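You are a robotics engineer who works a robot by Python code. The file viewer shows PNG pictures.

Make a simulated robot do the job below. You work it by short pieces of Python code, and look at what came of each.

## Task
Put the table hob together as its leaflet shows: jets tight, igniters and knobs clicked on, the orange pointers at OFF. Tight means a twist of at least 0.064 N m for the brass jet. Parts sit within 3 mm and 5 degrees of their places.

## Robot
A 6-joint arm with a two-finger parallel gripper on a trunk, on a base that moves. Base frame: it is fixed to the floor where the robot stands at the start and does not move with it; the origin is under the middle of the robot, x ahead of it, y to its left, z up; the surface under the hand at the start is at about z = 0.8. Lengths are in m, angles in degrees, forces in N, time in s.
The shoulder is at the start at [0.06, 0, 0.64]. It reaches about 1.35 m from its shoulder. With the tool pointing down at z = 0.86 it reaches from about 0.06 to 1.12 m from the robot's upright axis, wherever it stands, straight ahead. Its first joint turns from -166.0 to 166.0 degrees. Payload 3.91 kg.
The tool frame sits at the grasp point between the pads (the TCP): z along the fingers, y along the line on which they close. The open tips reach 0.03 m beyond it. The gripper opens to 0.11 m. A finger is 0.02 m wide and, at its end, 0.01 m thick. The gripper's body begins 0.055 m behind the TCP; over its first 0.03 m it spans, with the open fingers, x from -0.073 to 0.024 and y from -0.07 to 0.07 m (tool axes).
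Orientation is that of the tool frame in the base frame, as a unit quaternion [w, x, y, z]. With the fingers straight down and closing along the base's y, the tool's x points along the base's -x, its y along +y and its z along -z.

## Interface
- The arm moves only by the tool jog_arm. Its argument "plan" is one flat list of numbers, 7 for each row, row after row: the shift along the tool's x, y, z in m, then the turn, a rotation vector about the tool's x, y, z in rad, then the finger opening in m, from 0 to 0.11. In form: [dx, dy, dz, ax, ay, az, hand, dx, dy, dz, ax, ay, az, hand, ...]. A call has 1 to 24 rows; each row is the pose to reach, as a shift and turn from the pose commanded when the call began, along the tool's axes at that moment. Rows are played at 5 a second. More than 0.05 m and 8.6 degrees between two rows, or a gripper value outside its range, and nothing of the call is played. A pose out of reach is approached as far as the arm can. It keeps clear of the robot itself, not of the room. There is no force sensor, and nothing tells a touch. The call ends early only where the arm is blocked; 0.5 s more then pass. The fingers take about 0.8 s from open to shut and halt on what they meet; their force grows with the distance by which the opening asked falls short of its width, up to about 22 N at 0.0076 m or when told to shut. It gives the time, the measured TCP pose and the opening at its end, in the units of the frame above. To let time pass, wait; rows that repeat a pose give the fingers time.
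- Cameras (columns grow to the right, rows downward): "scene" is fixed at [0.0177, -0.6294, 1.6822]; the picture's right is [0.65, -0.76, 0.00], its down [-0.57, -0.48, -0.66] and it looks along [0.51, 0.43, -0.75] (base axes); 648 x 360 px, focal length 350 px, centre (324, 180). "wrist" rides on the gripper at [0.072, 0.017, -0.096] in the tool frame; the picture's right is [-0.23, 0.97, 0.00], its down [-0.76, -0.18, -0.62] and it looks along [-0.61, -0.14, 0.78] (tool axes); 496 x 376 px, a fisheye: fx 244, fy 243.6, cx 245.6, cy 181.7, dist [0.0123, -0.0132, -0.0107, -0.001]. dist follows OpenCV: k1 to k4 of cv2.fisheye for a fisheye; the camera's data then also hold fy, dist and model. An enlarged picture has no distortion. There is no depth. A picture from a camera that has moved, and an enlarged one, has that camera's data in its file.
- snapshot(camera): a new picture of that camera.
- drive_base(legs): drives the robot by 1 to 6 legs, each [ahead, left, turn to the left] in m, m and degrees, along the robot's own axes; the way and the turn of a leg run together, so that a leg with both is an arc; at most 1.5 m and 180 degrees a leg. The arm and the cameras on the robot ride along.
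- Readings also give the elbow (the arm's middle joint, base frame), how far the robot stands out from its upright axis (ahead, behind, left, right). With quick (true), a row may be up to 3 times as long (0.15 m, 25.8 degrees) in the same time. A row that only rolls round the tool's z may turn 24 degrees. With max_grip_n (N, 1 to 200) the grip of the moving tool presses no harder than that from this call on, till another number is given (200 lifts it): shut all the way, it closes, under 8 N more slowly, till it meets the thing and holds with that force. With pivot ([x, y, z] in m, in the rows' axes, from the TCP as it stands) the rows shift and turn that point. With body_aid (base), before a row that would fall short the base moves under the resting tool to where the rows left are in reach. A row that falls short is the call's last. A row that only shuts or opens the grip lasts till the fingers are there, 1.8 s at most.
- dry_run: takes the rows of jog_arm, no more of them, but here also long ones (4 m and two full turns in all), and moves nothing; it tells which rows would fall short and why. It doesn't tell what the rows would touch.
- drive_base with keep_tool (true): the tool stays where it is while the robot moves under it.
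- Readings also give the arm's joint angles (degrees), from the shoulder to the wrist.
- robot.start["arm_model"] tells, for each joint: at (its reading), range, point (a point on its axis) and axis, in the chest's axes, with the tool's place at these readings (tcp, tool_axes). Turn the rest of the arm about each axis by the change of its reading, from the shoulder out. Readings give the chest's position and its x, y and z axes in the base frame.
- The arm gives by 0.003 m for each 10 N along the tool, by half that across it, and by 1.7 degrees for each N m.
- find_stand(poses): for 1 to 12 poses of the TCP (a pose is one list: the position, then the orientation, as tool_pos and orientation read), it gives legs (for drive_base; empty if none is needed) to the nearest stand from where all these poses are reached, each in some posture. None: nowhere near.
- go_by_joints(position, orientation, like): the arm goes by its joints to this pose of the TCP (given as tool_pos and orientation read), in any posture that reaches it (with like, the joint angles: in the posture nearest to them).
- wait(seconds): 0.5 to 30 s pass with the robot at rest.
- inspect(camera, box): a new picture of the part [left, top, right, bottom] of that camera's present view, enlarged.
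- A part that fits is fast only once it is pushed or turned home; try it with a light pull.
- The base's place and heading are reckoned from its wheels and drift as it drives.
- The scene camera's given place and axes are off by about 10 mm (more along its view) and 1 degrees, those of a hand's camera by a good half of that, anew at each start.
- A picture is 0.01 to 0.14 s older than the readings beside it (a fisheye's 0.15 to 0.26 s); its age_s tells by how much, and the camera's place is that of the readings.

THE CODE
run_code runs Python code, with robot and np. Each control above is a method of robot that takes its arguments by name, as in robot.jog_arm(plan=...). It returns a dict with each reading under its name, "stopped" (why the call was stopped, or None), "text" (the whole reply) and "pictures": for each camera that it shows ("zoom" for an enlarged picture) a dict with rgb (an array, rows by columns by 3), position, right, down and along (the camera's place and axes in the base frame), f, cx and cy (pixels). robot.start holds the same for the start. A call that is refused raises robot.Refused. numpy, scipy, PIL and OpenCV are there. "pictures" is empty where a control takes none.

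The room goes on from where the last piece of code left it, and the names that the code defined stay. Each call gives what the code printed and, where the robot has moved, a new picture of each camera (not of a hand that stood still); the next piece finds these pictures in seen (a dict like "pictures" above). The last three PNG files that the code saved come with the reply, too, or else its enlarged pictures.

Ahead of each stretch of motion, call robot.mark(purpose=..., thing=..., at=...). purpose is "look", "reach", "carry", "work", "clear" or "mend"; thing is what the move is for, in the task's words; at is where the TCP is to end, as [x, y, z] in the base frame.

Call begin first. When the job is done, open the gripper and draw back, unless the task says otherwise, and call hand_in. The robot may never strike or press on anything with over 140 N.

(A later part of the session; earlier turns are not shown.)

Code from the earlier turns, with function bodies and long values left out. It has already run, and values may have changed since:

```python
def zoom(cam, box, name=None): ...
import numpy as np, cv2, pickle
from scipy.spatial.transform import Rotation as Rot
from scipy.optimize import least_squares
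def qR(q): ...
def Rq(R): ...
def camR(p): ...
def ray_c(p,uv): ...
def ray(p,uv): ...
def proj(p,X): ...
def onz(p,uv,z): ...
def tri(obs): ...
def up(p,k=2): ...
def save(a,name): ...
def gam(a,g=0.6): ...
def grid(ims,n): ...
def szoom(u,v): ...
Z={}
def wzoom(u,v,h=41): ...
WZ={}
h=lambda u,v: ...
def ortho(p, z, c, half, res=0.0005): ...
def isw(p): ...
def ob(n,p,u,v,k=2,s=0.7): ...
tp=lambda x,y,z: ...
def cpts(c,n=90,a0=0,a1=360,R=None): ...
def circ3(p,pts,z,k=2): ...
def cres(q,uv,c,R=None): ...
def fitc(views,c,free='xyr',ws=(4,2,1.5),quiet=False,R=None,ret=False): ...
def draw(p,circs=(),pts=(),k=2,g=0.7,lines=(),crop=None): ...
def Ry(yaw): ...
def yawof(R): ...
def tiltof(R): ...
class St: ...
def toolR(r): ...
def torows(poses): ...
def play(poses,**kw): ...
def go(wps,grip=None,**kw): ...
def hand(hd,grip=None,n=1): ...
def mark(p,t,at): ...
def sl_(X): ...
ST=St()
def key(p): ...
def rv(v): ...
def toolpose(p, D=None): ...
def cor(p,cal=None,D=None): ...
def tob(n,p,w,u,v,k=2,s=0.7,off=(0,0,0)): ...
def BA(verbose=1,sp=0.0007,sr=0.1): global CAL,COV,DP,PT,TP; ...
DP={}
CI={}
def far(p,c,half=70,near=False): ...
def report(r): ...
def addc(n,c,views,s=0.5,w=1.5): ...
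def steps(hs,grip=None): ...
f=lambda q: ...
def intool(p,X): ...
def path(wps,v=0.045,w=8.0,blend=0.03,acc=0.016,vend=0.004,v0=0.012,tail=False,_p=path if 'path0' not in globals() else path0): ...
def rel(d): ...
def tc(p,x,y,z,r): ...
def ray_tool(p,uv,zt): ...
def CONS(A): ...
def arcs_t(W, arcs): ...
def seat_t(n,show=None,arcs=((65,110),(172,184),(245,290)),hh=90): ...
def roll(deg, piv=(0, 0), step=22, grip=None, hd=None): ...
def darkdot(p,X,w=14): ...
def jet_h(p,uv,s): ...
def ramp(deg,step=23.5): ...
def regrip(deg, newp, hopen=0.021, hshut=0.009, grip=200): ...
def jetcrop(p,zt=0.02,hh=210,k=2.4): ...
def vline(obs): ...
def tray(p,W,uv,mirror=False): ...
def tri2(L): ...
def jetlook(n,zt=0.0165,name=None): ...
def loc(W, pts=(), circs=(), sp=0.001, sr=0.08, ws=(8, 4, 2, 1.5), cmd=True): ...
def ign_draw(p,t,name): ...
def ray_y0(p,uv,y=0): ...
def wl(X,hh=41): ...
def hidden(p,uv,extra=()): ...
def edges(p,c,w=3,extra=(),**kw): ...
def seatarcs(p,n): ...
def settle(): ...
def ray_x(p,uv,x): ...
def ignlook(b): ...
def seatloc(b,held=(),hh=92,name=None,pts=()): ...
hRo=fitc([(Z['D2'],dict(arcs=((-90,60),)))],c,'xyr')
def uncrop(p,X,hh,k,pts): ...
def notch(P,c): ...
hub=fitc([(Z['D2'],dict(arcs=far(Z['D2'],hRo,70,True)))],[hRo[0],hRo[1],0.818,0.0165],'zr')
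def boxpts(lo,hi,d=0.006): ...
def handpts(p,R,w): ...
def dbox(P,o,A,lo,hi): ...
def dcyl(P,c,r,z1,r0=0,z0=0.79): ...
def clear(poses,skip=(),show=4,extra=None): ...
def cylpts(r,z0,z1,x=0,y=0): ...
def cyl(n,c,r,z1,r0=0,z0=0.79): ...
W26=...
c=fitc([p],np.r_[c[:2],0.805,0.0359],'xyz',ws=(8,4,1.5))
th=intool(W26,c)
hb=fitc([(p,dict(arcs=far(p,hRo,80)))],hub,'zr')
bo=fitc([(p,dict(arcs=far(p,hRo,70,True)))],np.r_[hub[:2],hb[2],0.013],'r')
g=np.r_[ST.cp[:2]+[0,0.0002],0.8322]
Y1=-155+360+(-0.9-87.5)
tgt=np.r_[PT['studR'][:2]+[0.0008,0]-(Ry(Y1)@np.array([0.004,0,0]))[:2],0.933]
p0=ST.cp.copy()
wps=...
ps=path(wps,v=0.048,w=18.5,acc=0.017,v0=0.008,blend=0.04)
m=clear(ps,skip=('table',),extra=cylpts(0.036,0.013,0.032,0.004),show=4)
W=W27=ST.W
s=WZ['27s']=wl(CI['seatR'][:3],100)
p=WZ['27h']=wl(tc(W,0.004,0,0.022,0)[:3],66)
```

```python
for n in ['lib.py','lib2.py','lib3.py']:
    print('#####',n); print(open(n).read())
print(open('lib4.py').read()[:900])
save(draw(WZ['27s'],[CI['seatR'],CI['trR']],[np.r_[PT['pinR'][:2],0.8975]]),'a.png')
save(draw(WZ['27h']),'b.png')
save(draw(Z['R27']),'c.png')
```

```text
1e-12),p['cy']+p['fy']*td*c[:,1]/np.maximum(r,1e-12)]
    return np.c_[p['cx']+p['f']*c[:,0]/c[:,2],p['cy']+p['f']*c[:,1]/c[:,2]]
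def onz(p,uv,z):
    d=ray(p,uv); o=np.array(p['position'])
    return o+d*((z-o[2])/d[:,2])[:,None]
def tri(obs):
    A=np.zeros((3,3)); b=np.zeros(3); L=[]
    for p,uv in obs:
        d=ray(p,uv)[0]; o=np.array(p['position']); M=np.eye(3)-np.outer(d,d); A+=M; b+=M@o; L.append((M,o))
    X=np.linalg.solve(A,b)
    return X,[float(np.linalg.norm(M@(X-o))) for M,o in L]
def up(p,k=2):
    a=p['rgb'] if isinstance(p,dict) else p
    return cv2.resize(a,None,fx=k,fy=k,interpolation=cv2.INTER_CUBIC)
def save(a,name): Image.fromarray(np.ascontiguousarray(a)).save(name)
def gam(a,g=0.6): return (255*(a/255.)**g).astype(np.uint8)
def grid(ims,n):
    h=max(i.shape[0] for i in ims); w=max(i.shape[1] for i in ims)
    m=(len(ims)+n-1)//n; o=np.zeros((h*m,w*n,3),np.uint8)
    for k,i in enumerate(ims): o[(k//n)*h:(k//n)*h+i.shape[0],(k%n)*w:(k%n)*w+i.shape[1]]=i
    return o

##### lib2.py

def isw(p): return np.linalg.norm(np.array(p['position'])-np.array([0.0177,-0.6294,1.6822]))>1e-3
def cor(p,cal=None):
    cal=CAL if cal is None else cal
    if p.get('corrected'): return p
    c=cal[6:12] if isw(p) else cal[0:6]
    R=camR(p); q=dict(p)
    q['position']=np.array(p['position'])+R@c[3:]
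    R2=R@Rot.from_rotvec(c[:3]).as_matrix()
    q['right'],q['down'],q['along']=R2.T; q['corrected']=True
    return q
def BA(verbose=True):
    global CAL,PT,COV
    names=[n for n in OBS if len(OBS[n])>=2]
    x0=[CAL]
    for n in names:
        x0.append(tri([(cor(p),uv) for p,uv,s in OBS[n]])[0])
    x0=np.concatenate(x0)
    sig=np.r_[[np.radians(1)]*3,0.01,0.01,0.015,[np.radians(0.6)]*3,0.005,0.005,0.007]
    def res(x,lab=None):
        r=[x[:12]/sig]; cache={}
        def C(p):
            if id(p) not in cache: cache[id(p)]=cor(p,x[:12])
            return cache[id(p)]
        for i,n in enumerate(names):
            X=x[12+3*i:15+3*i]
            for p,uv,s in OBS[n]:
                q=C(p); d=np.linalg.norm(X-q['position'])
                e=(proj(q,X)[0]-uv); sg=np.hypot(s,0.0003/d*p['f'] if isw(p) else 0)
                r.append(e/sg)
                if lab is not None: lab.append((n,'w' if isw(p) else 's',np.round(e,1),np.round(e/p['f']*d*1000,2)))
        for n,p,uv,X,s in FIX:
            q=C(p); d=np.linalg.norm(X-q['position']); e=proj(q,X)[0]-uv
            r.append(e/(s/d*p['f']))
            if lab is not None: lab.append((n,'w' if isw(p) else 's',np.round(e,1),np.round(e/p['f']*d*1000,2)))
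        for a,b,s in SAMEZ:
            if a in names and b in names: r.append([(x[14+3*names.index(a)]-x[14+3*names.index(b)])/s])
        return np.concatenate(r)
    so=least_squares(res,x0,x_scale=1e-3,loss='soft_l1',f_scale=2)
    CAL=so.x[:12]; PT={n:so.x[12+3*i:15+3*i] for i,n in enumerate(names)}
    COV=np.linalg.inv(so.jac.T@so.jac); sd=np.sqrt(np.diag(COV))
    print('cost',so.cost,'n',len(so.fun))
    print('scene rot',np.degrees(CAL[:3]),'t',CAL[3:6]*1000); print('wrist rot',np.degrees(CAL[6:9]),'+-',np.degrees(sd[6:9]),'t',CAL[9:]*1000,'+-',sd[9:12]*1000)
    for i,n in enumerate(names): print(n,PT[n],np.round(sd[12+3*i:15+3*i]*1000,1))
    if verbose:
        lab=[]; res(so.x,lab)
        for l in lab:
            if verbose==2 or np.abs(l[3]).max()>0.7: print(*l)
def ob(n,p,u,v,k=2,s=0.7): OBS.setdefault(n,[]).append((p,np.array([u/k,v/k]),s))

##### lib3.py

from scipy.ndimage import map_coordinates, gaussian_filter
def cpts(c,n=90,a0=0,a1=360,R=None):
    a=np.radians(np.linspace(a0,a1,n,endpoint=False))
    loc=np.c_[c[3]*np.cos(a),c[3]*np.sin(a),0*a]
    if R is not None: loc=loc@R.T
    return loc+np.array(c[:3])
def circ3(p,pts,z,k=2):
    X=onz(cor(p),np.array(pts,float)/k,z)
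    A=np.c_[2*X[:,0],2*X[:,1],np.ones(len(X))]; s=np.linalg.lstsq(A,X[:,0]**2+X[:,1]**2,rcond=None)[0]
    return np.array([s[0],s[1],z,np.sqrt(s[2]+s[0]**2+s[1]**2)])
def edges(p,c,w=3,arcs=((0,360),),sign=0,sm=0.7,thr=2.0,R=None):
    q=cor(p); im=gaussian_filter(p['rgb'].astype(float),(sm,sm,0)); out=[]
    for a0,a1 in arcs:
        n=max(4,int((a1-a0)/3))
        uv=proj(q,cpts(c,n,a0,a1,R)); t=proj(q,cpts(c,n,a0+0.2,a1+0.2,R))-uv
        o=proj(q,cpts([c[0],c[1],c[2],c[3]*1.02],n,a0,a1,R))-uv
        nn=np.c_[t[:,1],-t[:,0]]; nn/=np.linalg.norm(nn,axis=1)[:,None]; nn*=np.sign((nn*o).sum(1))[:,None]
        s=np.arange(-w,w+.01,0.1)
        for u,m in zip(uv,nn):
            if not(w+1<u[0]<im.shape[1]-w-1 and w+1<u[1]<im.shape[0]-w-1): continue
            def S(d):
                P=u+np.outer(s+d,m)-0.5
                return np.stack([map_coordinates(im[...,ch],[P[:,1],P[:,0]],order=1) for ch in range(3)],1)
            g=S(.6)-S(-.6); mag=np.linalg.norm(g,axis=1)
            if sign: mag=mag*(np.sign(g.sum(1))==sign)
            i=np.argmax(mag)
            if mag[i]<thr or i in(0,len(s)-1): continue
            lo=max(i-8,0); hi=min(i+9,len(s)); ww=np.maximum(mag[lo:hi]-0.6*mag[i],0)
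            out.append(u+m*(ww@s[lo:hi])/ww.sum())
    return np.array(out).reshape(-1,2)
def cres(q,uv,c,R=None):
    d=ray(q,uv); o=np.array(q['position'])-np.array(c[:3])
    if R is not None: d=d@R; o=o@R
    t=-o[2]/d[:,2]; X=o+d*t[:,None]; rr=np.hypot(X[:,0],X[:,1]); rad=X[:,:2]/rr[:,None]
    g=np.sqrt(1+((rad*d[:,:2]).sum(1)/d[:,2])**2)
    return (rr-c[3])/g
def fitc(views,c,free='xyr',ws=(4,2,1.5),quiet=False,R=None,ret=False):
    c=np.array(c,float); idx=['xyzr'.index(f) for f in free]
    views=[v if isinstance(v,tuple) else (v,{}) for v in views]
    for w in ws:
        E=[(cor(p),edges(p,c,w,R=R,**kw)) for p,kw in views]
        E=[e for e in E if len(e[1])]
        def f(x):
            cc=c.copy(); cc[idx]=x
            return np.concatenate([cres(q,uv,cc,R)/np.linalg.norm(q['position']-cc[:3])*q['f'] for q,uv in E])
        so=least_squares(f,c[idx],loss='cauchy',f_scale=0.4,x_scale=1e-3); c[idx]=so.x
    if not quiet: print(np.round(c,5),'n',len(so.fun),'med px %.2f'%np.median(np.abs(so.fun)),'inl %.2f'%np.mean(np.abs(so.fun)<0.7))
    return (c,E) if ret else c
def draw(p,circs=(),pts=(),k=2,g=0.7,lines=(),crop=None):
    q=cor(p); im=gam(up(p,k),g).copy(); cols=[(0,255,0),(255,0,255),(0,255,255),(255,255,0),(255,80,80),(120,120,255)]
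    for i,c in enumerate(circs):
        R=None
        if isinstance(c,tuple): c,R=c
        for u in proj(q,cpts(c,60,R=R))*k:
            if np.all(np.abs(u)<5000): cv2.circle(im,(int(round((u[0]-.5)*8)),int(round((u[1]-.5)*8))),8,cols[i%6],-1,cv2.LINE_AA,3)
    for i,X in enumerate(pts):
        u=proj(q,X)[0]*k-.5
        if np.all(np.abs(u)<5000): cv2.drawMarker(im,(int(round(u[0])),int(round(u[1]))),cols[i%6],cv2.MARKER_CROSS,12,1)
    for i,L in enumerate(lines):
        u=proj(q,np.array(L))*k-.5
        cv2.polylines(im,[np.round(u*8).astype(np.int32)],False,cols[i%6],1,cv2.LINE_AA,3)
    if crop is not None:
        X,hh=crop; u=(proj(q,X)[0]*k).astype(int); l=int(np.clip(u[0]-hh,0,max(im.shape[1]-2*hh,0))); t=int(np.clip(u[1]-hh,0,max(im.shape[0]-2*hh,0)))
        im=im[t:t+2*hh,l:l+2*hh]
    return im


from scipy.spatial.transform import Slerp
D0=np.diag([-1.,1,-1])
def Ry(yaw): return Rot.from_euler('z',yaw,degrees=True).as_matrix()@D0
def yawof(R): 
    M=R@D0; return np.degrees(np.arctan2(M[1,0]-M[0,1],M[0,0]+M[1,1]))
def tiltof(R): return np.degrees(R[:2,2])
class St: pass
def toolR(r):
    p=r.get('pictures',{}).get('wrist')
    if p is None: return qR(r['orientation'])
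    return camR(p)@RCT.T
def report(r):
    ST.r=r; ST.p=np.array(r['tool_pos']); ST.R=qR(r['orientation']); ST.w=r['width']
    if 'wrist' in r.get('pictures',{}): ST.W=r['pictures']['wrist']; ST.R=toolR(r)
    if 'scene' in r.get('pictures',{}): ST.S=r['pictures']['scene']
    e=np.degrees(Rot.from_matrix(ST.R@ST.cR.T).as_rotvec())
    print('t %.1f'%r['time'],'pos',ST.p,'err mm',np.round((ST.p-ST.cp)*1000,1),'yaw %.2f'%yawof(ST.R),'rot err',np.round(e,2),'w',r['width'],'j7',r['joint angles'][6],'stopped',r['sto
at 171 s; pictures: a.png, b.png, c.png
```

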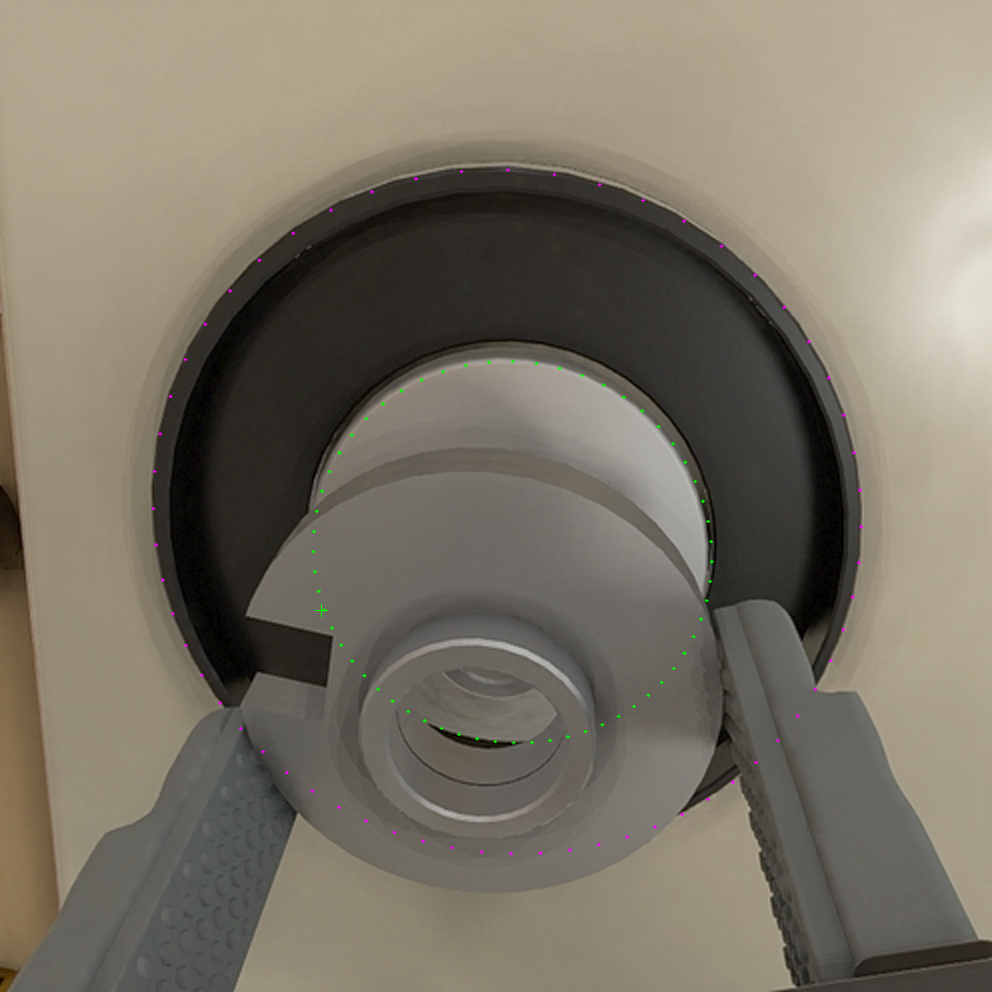

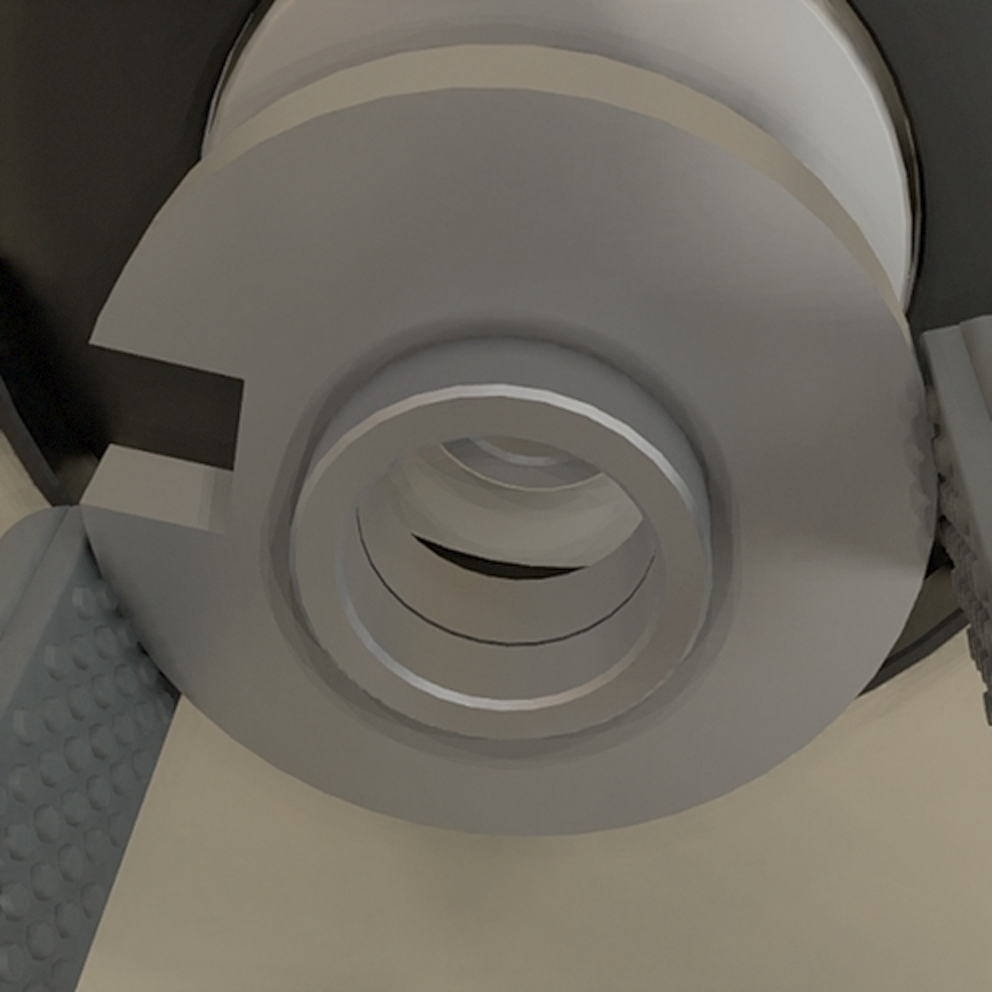

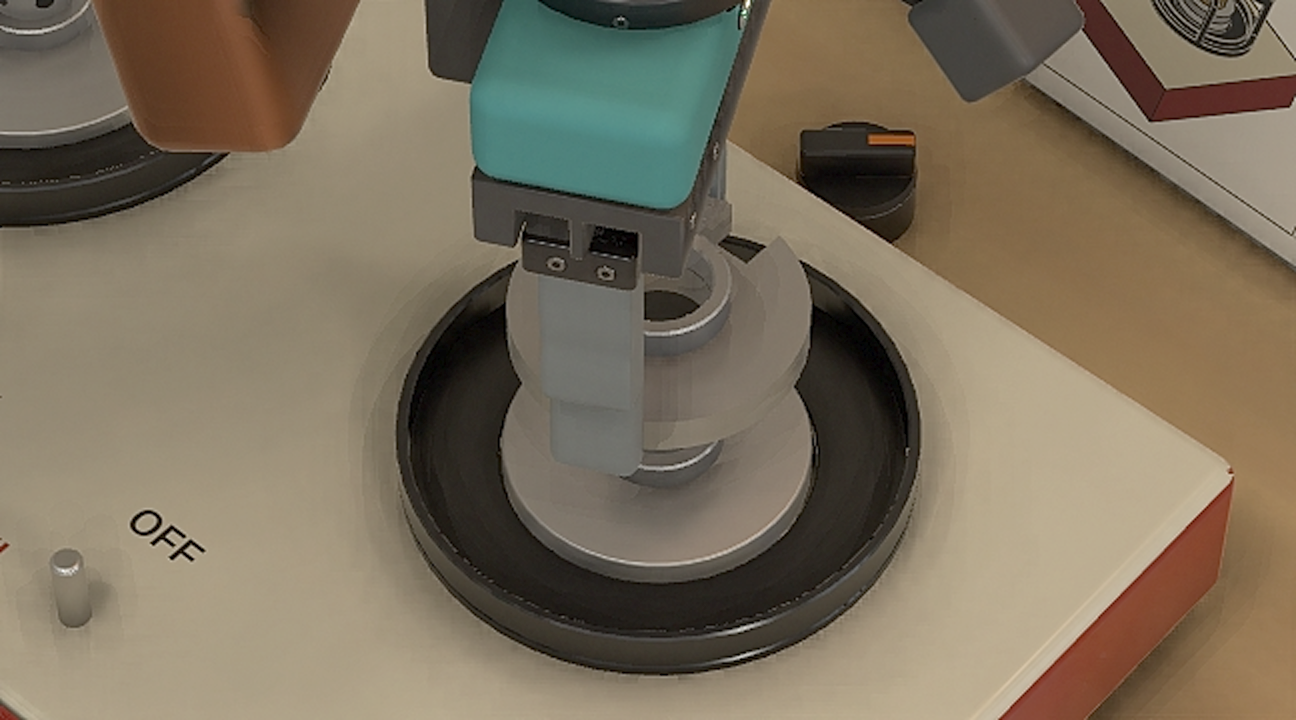

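```python
W=ST.W; s=WZ['27s']; h=WZ['27h']
print(key(W)==key(s)==key(h))
DP[key(W)]=np.zeros(6)
o=cor(s)['position']; a0=np.degrees(np.arctan2(o[1]-CI['seatR'][1],o[0]-CI['seatR'][0])); print('cam az',a0)
print(far(s,CI['seatR'],60))
loc(W,[],[(s,CI['seatR'],dict(arcs=((a0-75,a0+75),),sign=-1)),(s,CI['trR'],dict(arcs=((a0-110,a0+110),),sign=1))],ws=(6,3,2,1.5),sp=0.002)
T,R=toolpose(W); print(T,yawof(R),tiltof(R))
c=tc(h,0.0042,0,0.022,0.0359)
c=fitc([h],c,'xyz',ws=(6,3,2,1.5))
print('in tool',intool(W,c))
hub=fitc([h],[c[0],c[1],c[2]+0.009,0.0166],'xyzr',ws=(3,2,1.5))
P=onz(cor(h),np.array([(244,380),(224,532),(90,343),(80,504)])/2,c[2]); notch(P,c)
save(draw(s,[CI['seatR'],CI['trR']],[np.r_[PT['pinR'][:2],0.8975]]),'a.png')
save(draw(h,[c,hub,np.r_[PT['studR'][:2],0.893,0.012],np.r_[PT['studR'][:2],0.8837,0.006]]),'b.png')
```

```text
True
cam az -82.83264365253957
((np.float64(37.16735634746044), np.float64(157.16735634746044)),)
loc: actual-cmd mm [1.41 1.37 1.72] corr rot [ 0.05 -0.12  0.05] cost 16.8 n [43, 68]
[ 0.5013 -0.2053  0.9387] 116.50896162513666 [-0.0646  0.0189]
[ 0.5032 -0.2091  0.9168  0.0359] n 87 med px 0.23 inl 0.94
in tool [0.0043 0.0001 0.0219]
[ 0.4913 -0.0641  0.7085  0.0477] n 111 med px 0.16 inl 0.92
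az -1.2428927609449687 -1.0536365790707745 r 0.023187047613723345 0.03519581245252448 width 0.014653474980861376 0.015092422520128053
at 171 s; pictures: a.png, b.png
```

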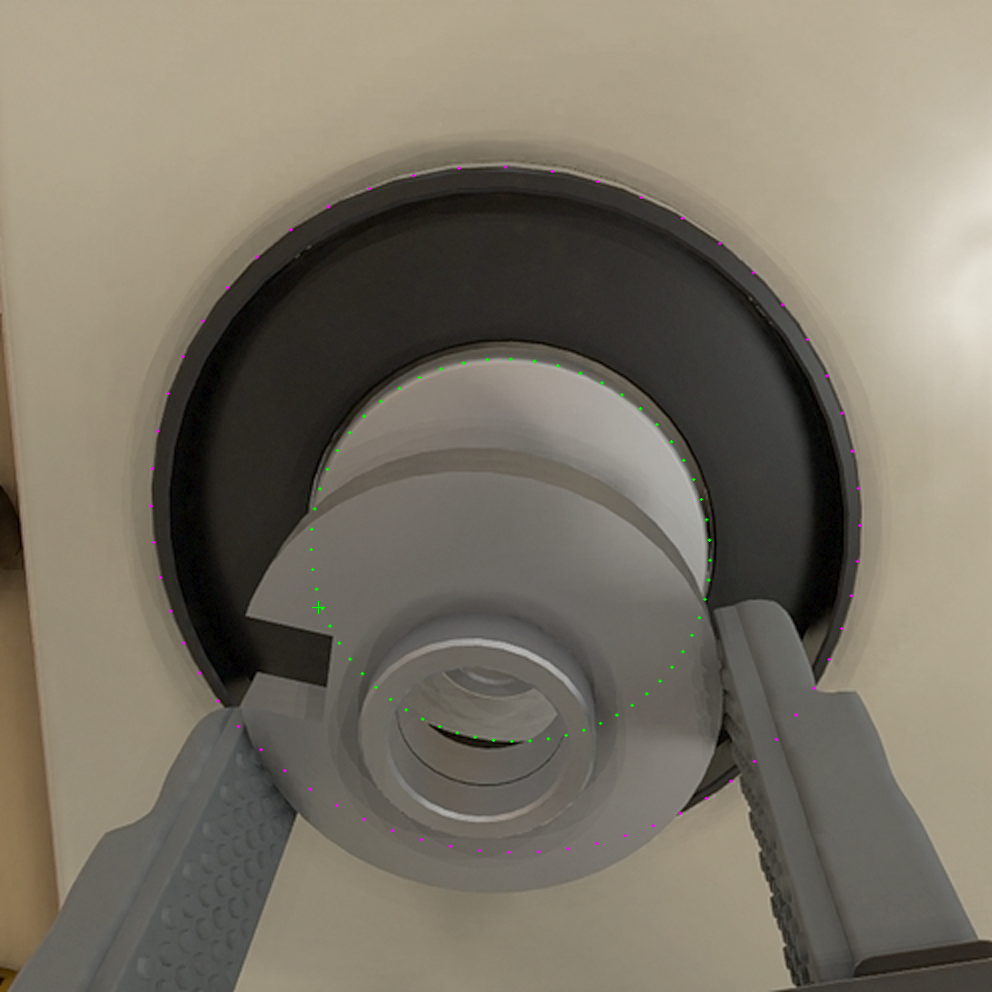

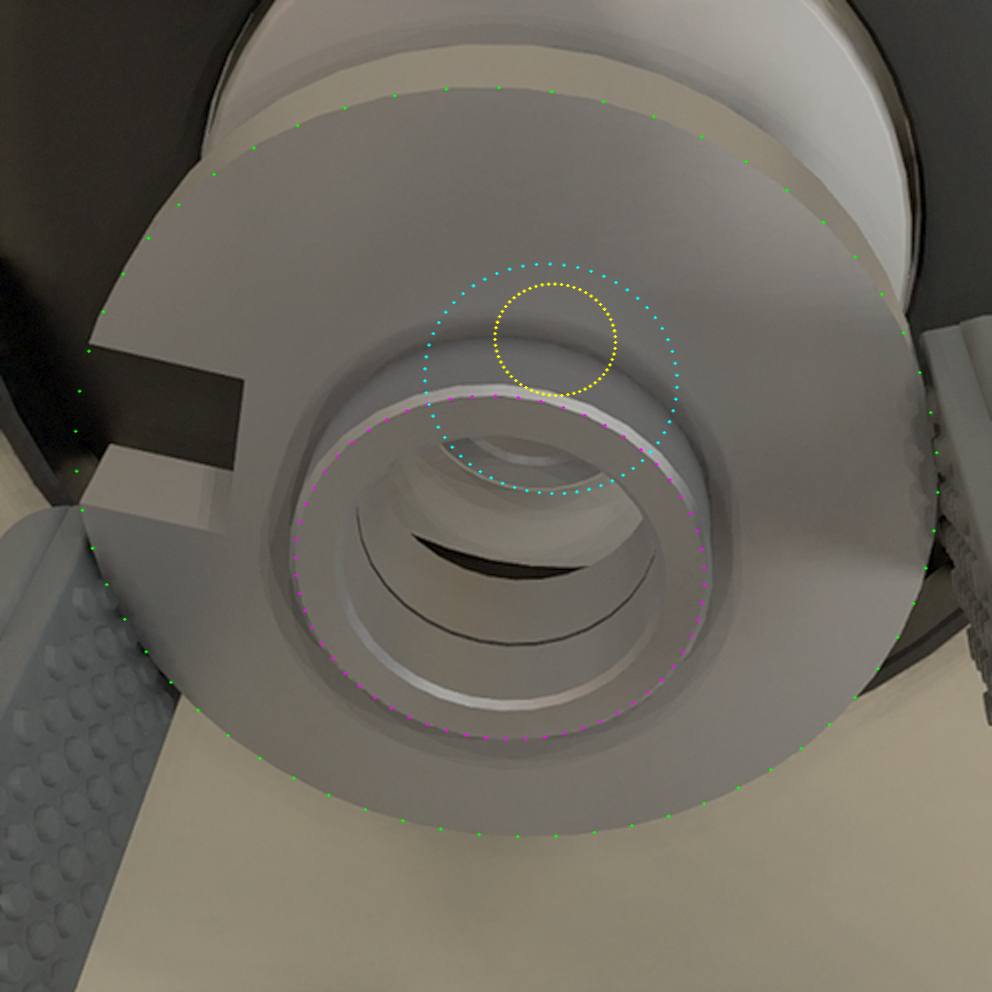

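```python
t=wl(np.r_[PT['studR'][0],PT['studR'][1]+0.010,0.893],16)
tb=circ3(h,[(442,445),(465,468),(500,485),(540,490),(575,485),(603,474)],0.893); print(tb)
for r in (0.0112,0.0116,0.012):
    tb2=fitc([(h,dict(arcs=((50,135),),sign=0))],[0.5018,-0.2102,0.893,r],'xy',ws=(4,2,1.5))
save(draw(t,[tb2]),'a.png')
```

```text
[ 0.5023 -0.2094  0.893   0.0112]
[ 0.5024 -0.2097  0.893   0.0112] n 20 med px 0.15 inl 0.95
[ 0.5029 -0.2099  0.893   0.0116] n 28 med px 0.28 inl 0.79
[ 0.5029 -0.2103  0.893   0.012 ] n 28 med px 0.34 inl 0.82
at 171 s; pictures: a.png
```

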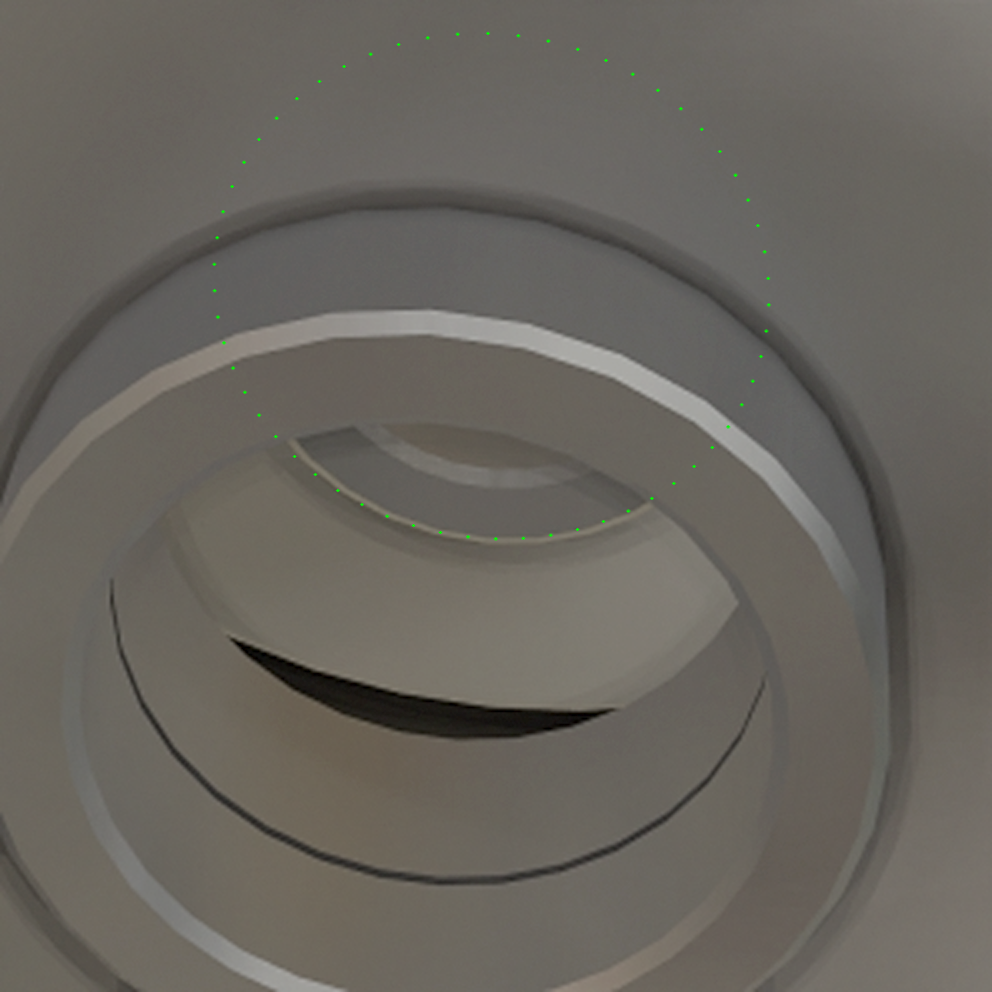

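```python
p=ST.cp+[-0.0016,-0.0009,0]
mark('carry','small burner head',[p[0],p[1],0.9062])
go([(p+[0,0,-0.005],116.8,None,0.006),([p[0],p[1],0.9062],116.8,None,0.007)],blend=0.002,v0=0.004,vend=0.003,tail=True)
W=ST.W; h=wl(tc(W,0.0043,0,0.022,0)[:3],70); 
c=tc(h,0.0043,0.0001,0.0219,0.0359); save(draw(h,[c],[np.r_[PT['pinR'][:2],0.8975]]),'a.png')
save(draw(sl_(np.r_[PT['studR'][:2],0.885])),'b.png')
```

```text
t 172.3 cam-pos [ 0.4984 -0.2064  0.9107] -cmd [0.1 1.2 4.5] read-cmd [-0.6  2.   4. ] yaw 117.10 rot err [ 0.06 -0.    0.3 ] w 0.0716 j7 -142.2 stopped None
at 172 s; pictures: scene, wrist, a.png, b.png
```

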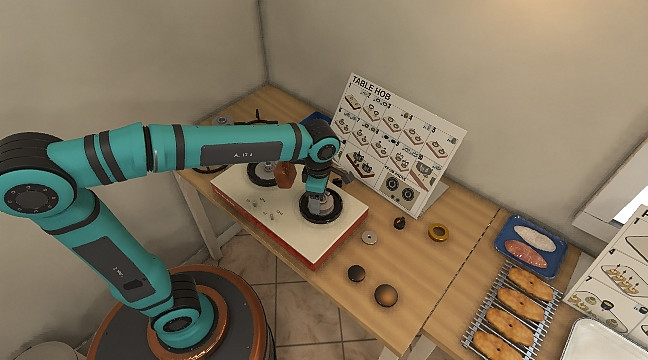

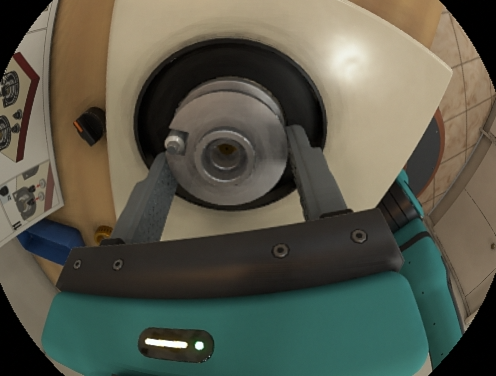

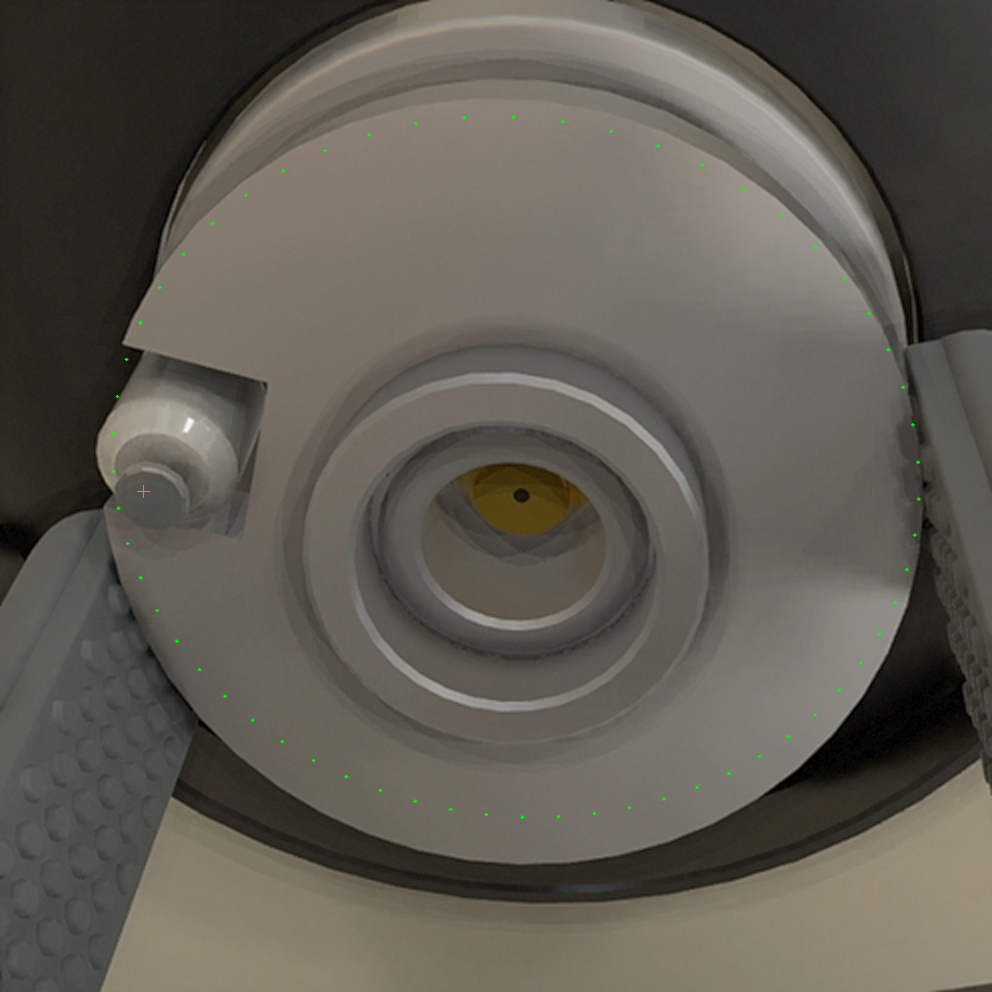

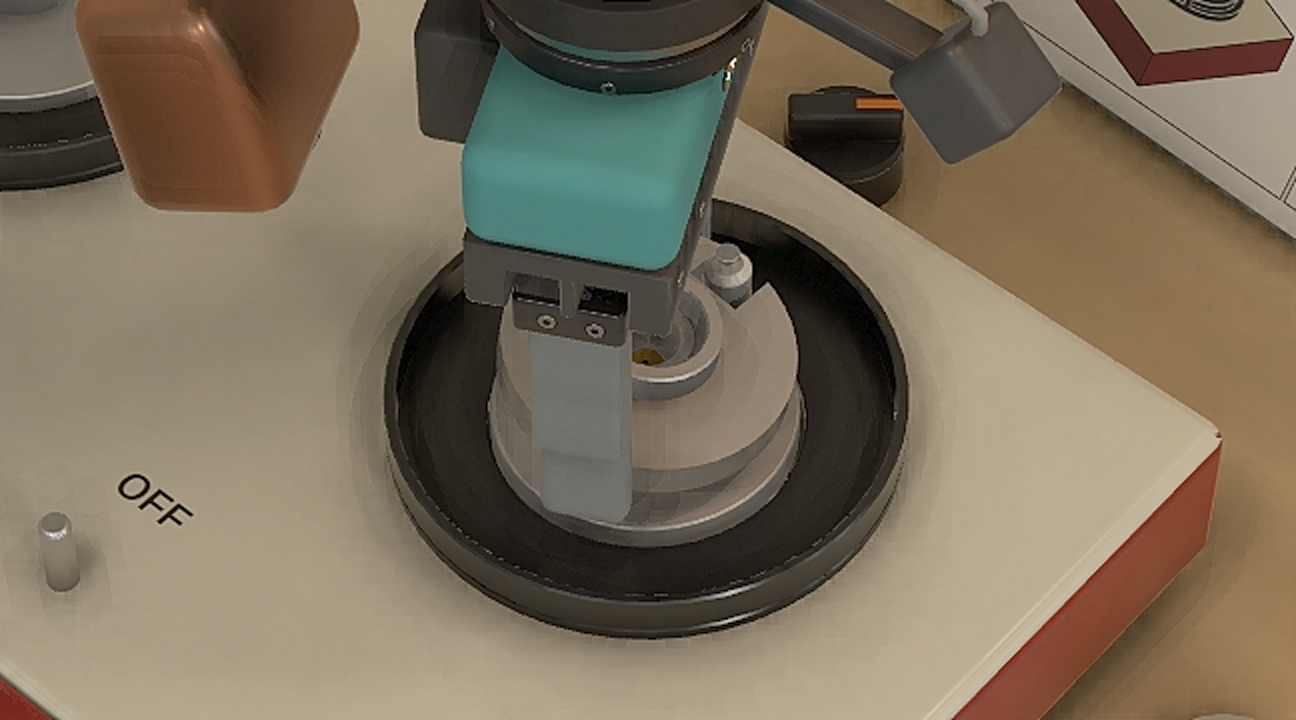

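```python
def fittilt(views,c,free=(0,1,2),ws=(6,3,2,1.5),t0=(0,0)):
    c=np.array(c,float); x=np.r_[c[list(free)],t0]
    views=[v if isinstance(v,tuple) else (v,{}) for v in views]
    def un(x):
        cc=c.copy(); cc[list(free)]=x[:-2]; return cc,rv([x[-2],x[-1],0])
    for w in ws:
        cc,R=un(x); E=[(cor(p),edges(p,cc,w,R=R,**kw)) for p,kw in views]
        def f(x):
            cc,R=un(x); return np.concatenate([cres(q,uv,cc,R)/np.linalg.norm(q['position']-cc[:3])*q['f'] for q,uv in E if len(uv)])
        so=least_squares(f,x,loss='cauchy',f_scale=0.4,x_scale=1e-3); x=so.x
    cc,R=un(x); print(np.round(cc,5),'normal tilt',np.round(np.degrees(R[:2,2]),2),'n',len(so.fun),'med %.2f'%np.median(np.abs(so.fun)),'inl %.2f'%np.mean(np.abs(so.fun)<0.7))
    return cc,R
W28=ST.W; h28=h; s=wl(CI['seatR'][:3],110)
o=cor(s)['position']; a0=np.degrees(np.arctan2(o[1]-CI['seatR'][1],o[0]-CI['seatR'][0]))
loc(W28,[],[(s,CI['seatR'],dict(arcs=((a0-55,a0+55),),sign=-1)),(s,CI['trR'],dict(arcs=((a0-100,a0+100),(a0+150,a0+210)),sign=1))],ws=(6,3,2,1.5),sp=0.002)
c0=circ3(h,[(125,343),(250,185),(500,100),(780,210),(910,440),(870,685),(530,863),(250,770),(110,540)],0.892); print(c0)
for z in (0.889,0.891,0.893):
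    c0=circ3(h,[(125,343),(250,185),(500,100),(780,210),(910,440),(870,685),(530,863),(250,770),(110,540)],z); print(c0)
c0[3]=0.0359
c,Rh=fittilt([h],c0,ws=(10,5,3,2,1.5))
print(intool(W28,c))
z=sl_(np.r_[PT['studR'][:2],0.885])
save(draw(h,[(c,Rh)]),'a.png'); save(draw(s,[CI['seatR'],CI['trR']],[np.r_[PT['pinR'][:2],0.8975]]),'b.png')
save(draw(z,[(c,Rh),(np.r_[c[:3]-0.01*Rh[:,2],c[3]],Rh),CI['seatR']],k=4,crop=(c[:3],500)),'c.png')
```

```text
loc: actual-cmd mm [1.16 0.98 4.34] corr rot [ 0.   -0.03 -0.17] cost 12.8 n [34, 81]
[ 0.5015 -0.2097  0.892   0.0372]
[ 0.5013 -0.2078  0.889   0.0381]
[ 0.5014 -0.2091  0.891   0.0375]
[ 0.5015 -0.2103  0.893   0.0369]
[ 0.5018 -0.2115  0.892   0.0359] normal tilt [ 2.16 -8.11] n 91 med 0.13 inl 1.00
[0.0054 0.0002 0.0186]
at 172 s; pictures: a.png, b.png, c.png
```

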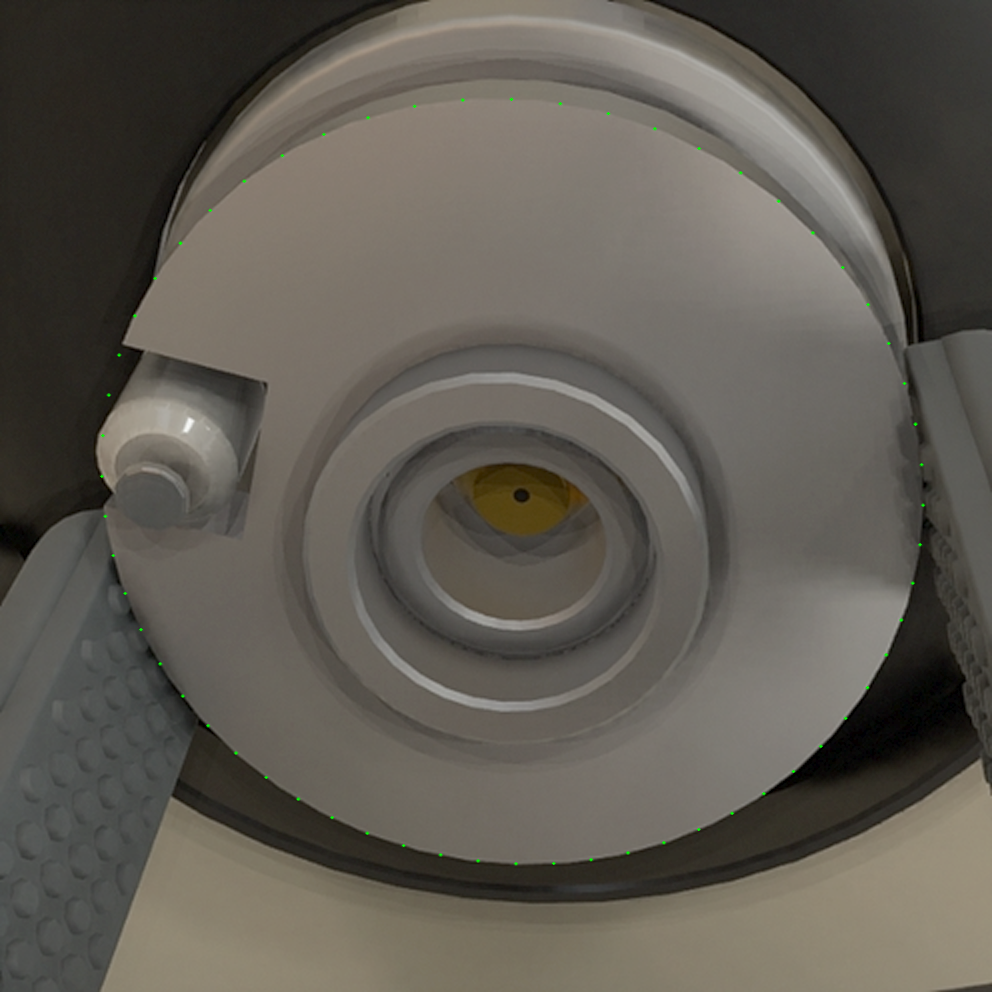

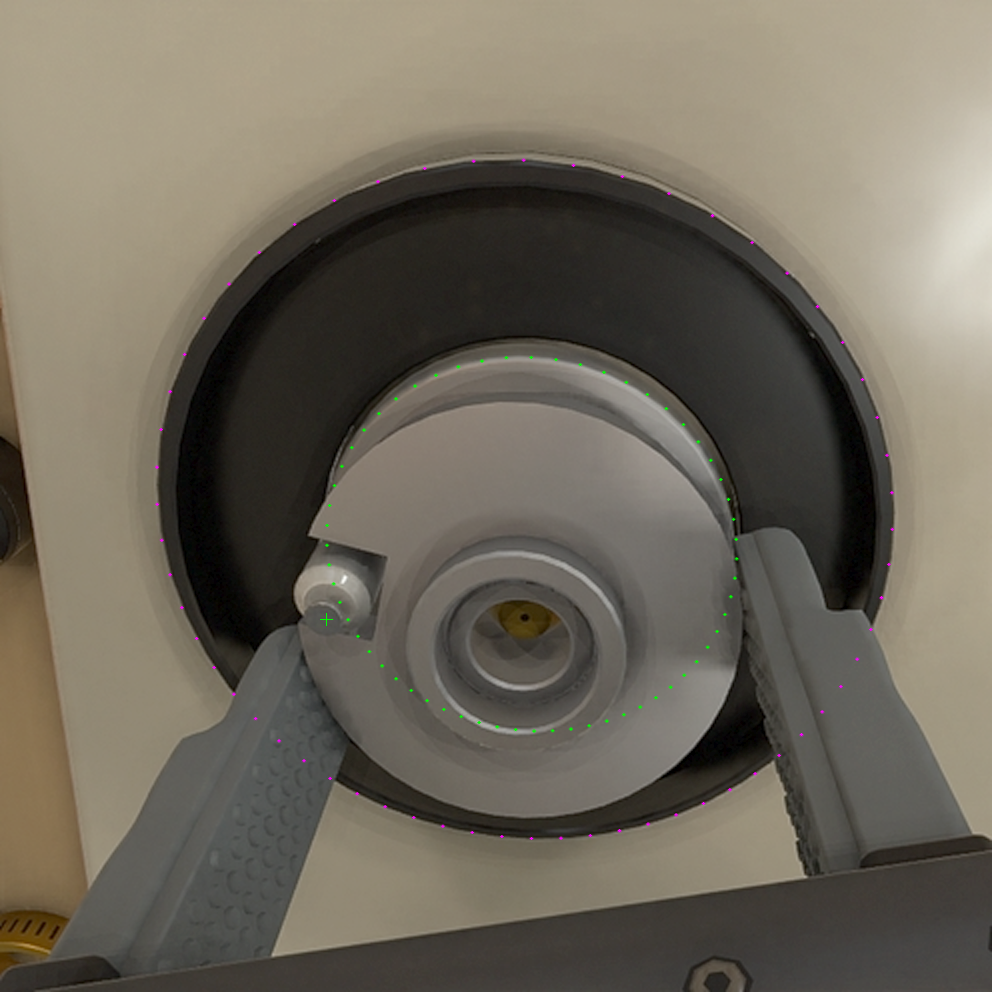

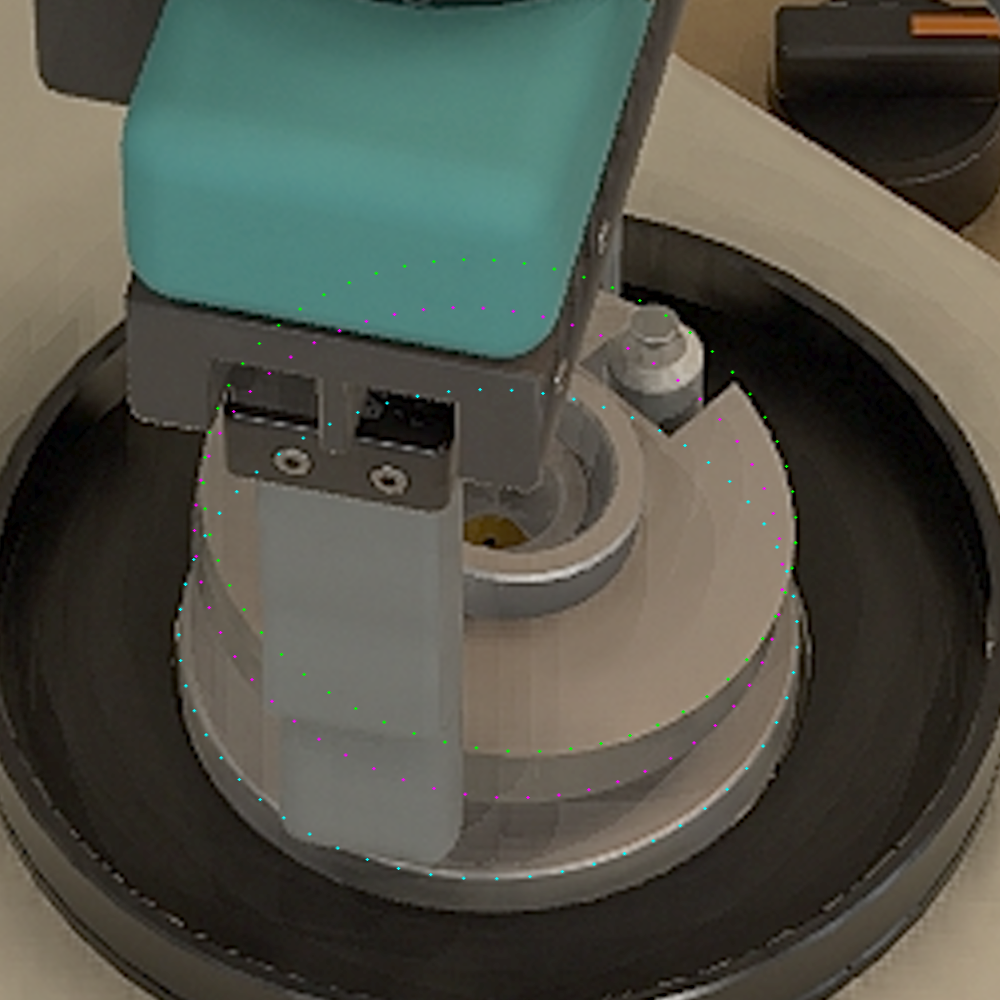

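```python
h27=WZ['27h']; c27=np.array([0.5032,-0.2091,0.9168,0.0359])
# rays of far-side edges meet the head's axis plane
def farpt(p,uv,c):
    q=cor(p); o=q['position']; d=ray(q,np.array(uv)/2)[0]; return o,d
print('dark line',circ3(h27,[(358,515),(385,585),(440,631),(510,645),(580,628),(630,595),(655,555)],c27[2]))
print('bottom',circ3(h27,[(413,535),(450,564),(510,579),(560,575),(590,566),(640,522)],c27[2]-0.010))
for dz in (0.008,0.009,0.010):
    print('hub top inner',dz,circ3(h27,[(335,560),(360,650),(430,702),(505,712),(600,690),(660,620),(660,540)],c27[2]+dz))
t=wl(c[:3],24); save(draw(t),'a.png')
t2=wl(np.r_[PT['pinR'][:2],0.892],20); save(draw(t2),'b.png')
```

```text
dark line [ 0.5033 -0.2088  0.9168  0.0127]
bottom [ 0.5031 -0.2091  0.9068  0.0126]
hub top inner 0.008 [ 0.5033 -0.208   0.9248  0.0135]
hub top inner 0.009 [ 0.5033 -0.2087  0.9258  0.0134]
hub top inner 0.01 [ 0.5034 -0.2093  0.9268  0.0133]
at 172 s; pictures: a.png, b.png
```

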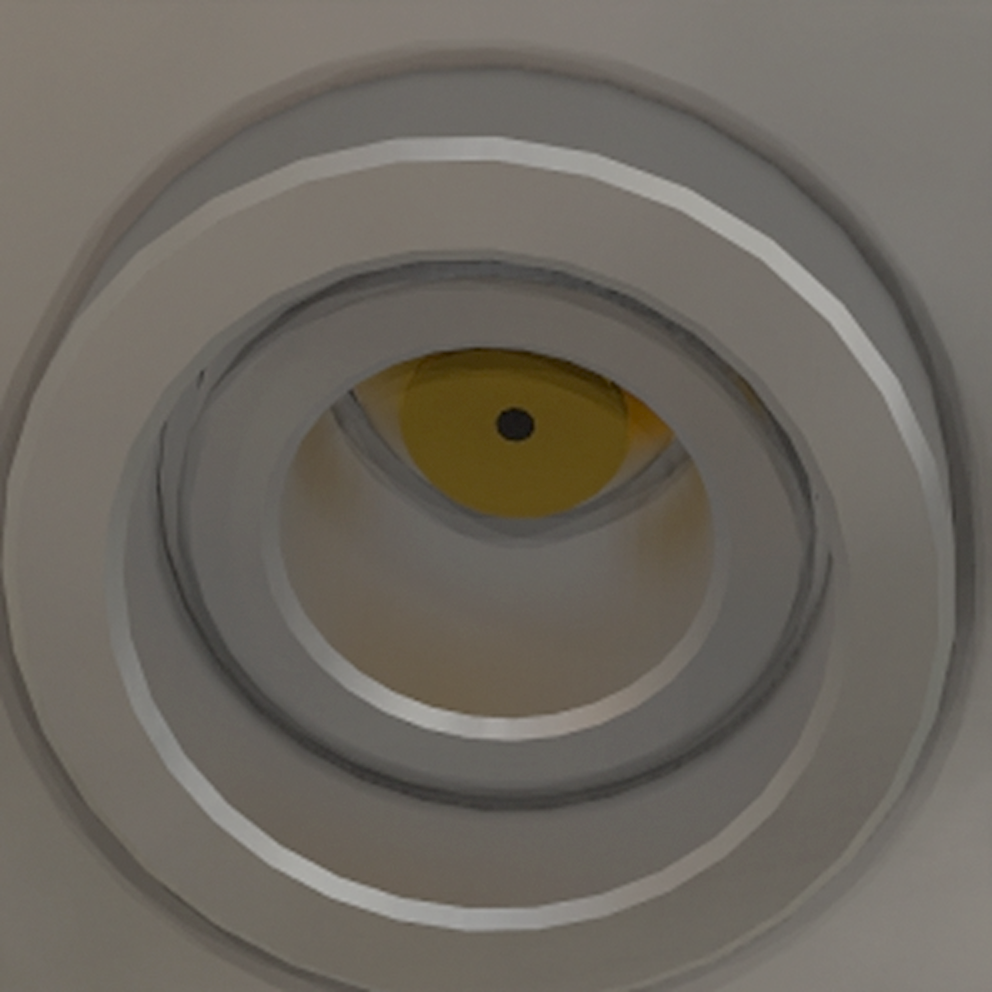

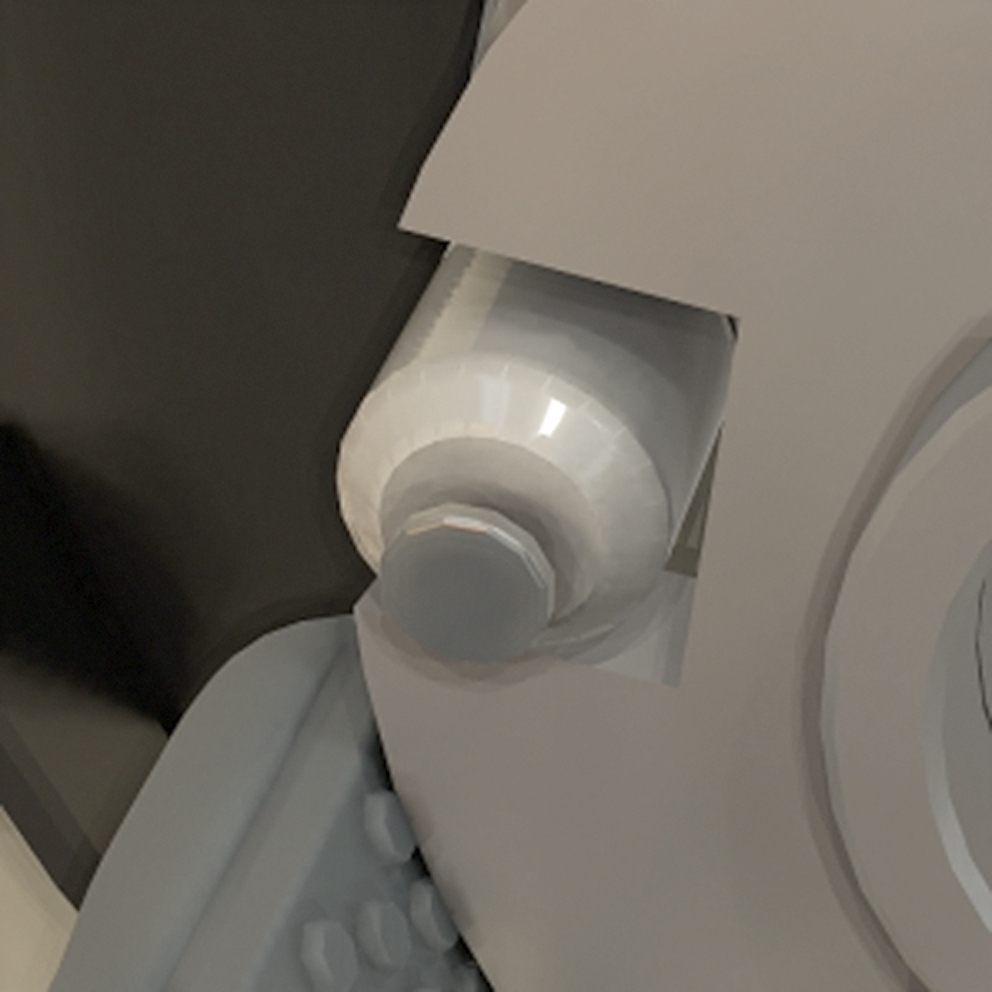

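```python
tin=circ3(t,[(262,560),(310,665),(400,725),(510,742),(620,715),(700,640),(730,560)],0.893); print('tube inner chamfer top',tin)
tin2=circ3(t,[(280,530),(325,645),(410,703),(510,718),(610,693),(685,625),(713,520),(680,430),(600,370),(490,348),(380,375),(300,450)],0.8925); print(tin2)
to=circ3(t,[(180,510),(215,400),(330,310),(470,280),(640,315),(770,420),(808,530),(770,665),(660,765),(510,798),(350,760),(230,660)],0.8928); print('tube outer',to)
jet=onz(cor(t),np.array([[515,425]])/2,0.8837); print('jet',jet)
ig=circ3(t2,[(382,590),(400,548),(465,528),(525,550),(548,600),(530,645),(470,662),(410,640)],0.8975); print('ign',ig)
P=np.array([(740,318),(680,686),(398,226),(354,610)])/2
q=cor(t2); d=ray(q,P); o=q['position']; n=Rh[:,2]; X=o+d*(((c[:3]-o)@n)/(d@n))[:,None]; print(X); notch(X,c)
seam=(np.r_[c[:3],0.0127],Rh); bot=(np.r_[c[:3]-0.01*n,0.0127],Rh); top=(np.r_[c[:3]+0.0095*n,0.0134],Rh)
save(draw(t,[seam,to,top,tin]),'a.png')
```

```text
tube inner chamfer top [ 0.5017 -0.2102  0.893   0.0088]
[ 0.5016 -0.2104  0.8925  0.0082]
tube outer [ 0.5016 -0.2101  0.8928  0.0116]
jet [[ 0.5014 -0.2102  0.8837]]
ign [ 0.5318 -0.2105  0.8975  0.0029]
[[ 0.5245 -0.2195  0.8899]
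 [ 0.5249 -0.2048  0.892 ]
 [ 0.5367 -0.2199  0.8894]
 [ 0.5371 -0.2049  0.8916]]
az -1.6401704796988892 -1.4148955389215265 r 0.022958770246267957 0.03512888802902893 width 0.01469407437176539 0.01498403847846954
at 172 s; pictures: a.png
```

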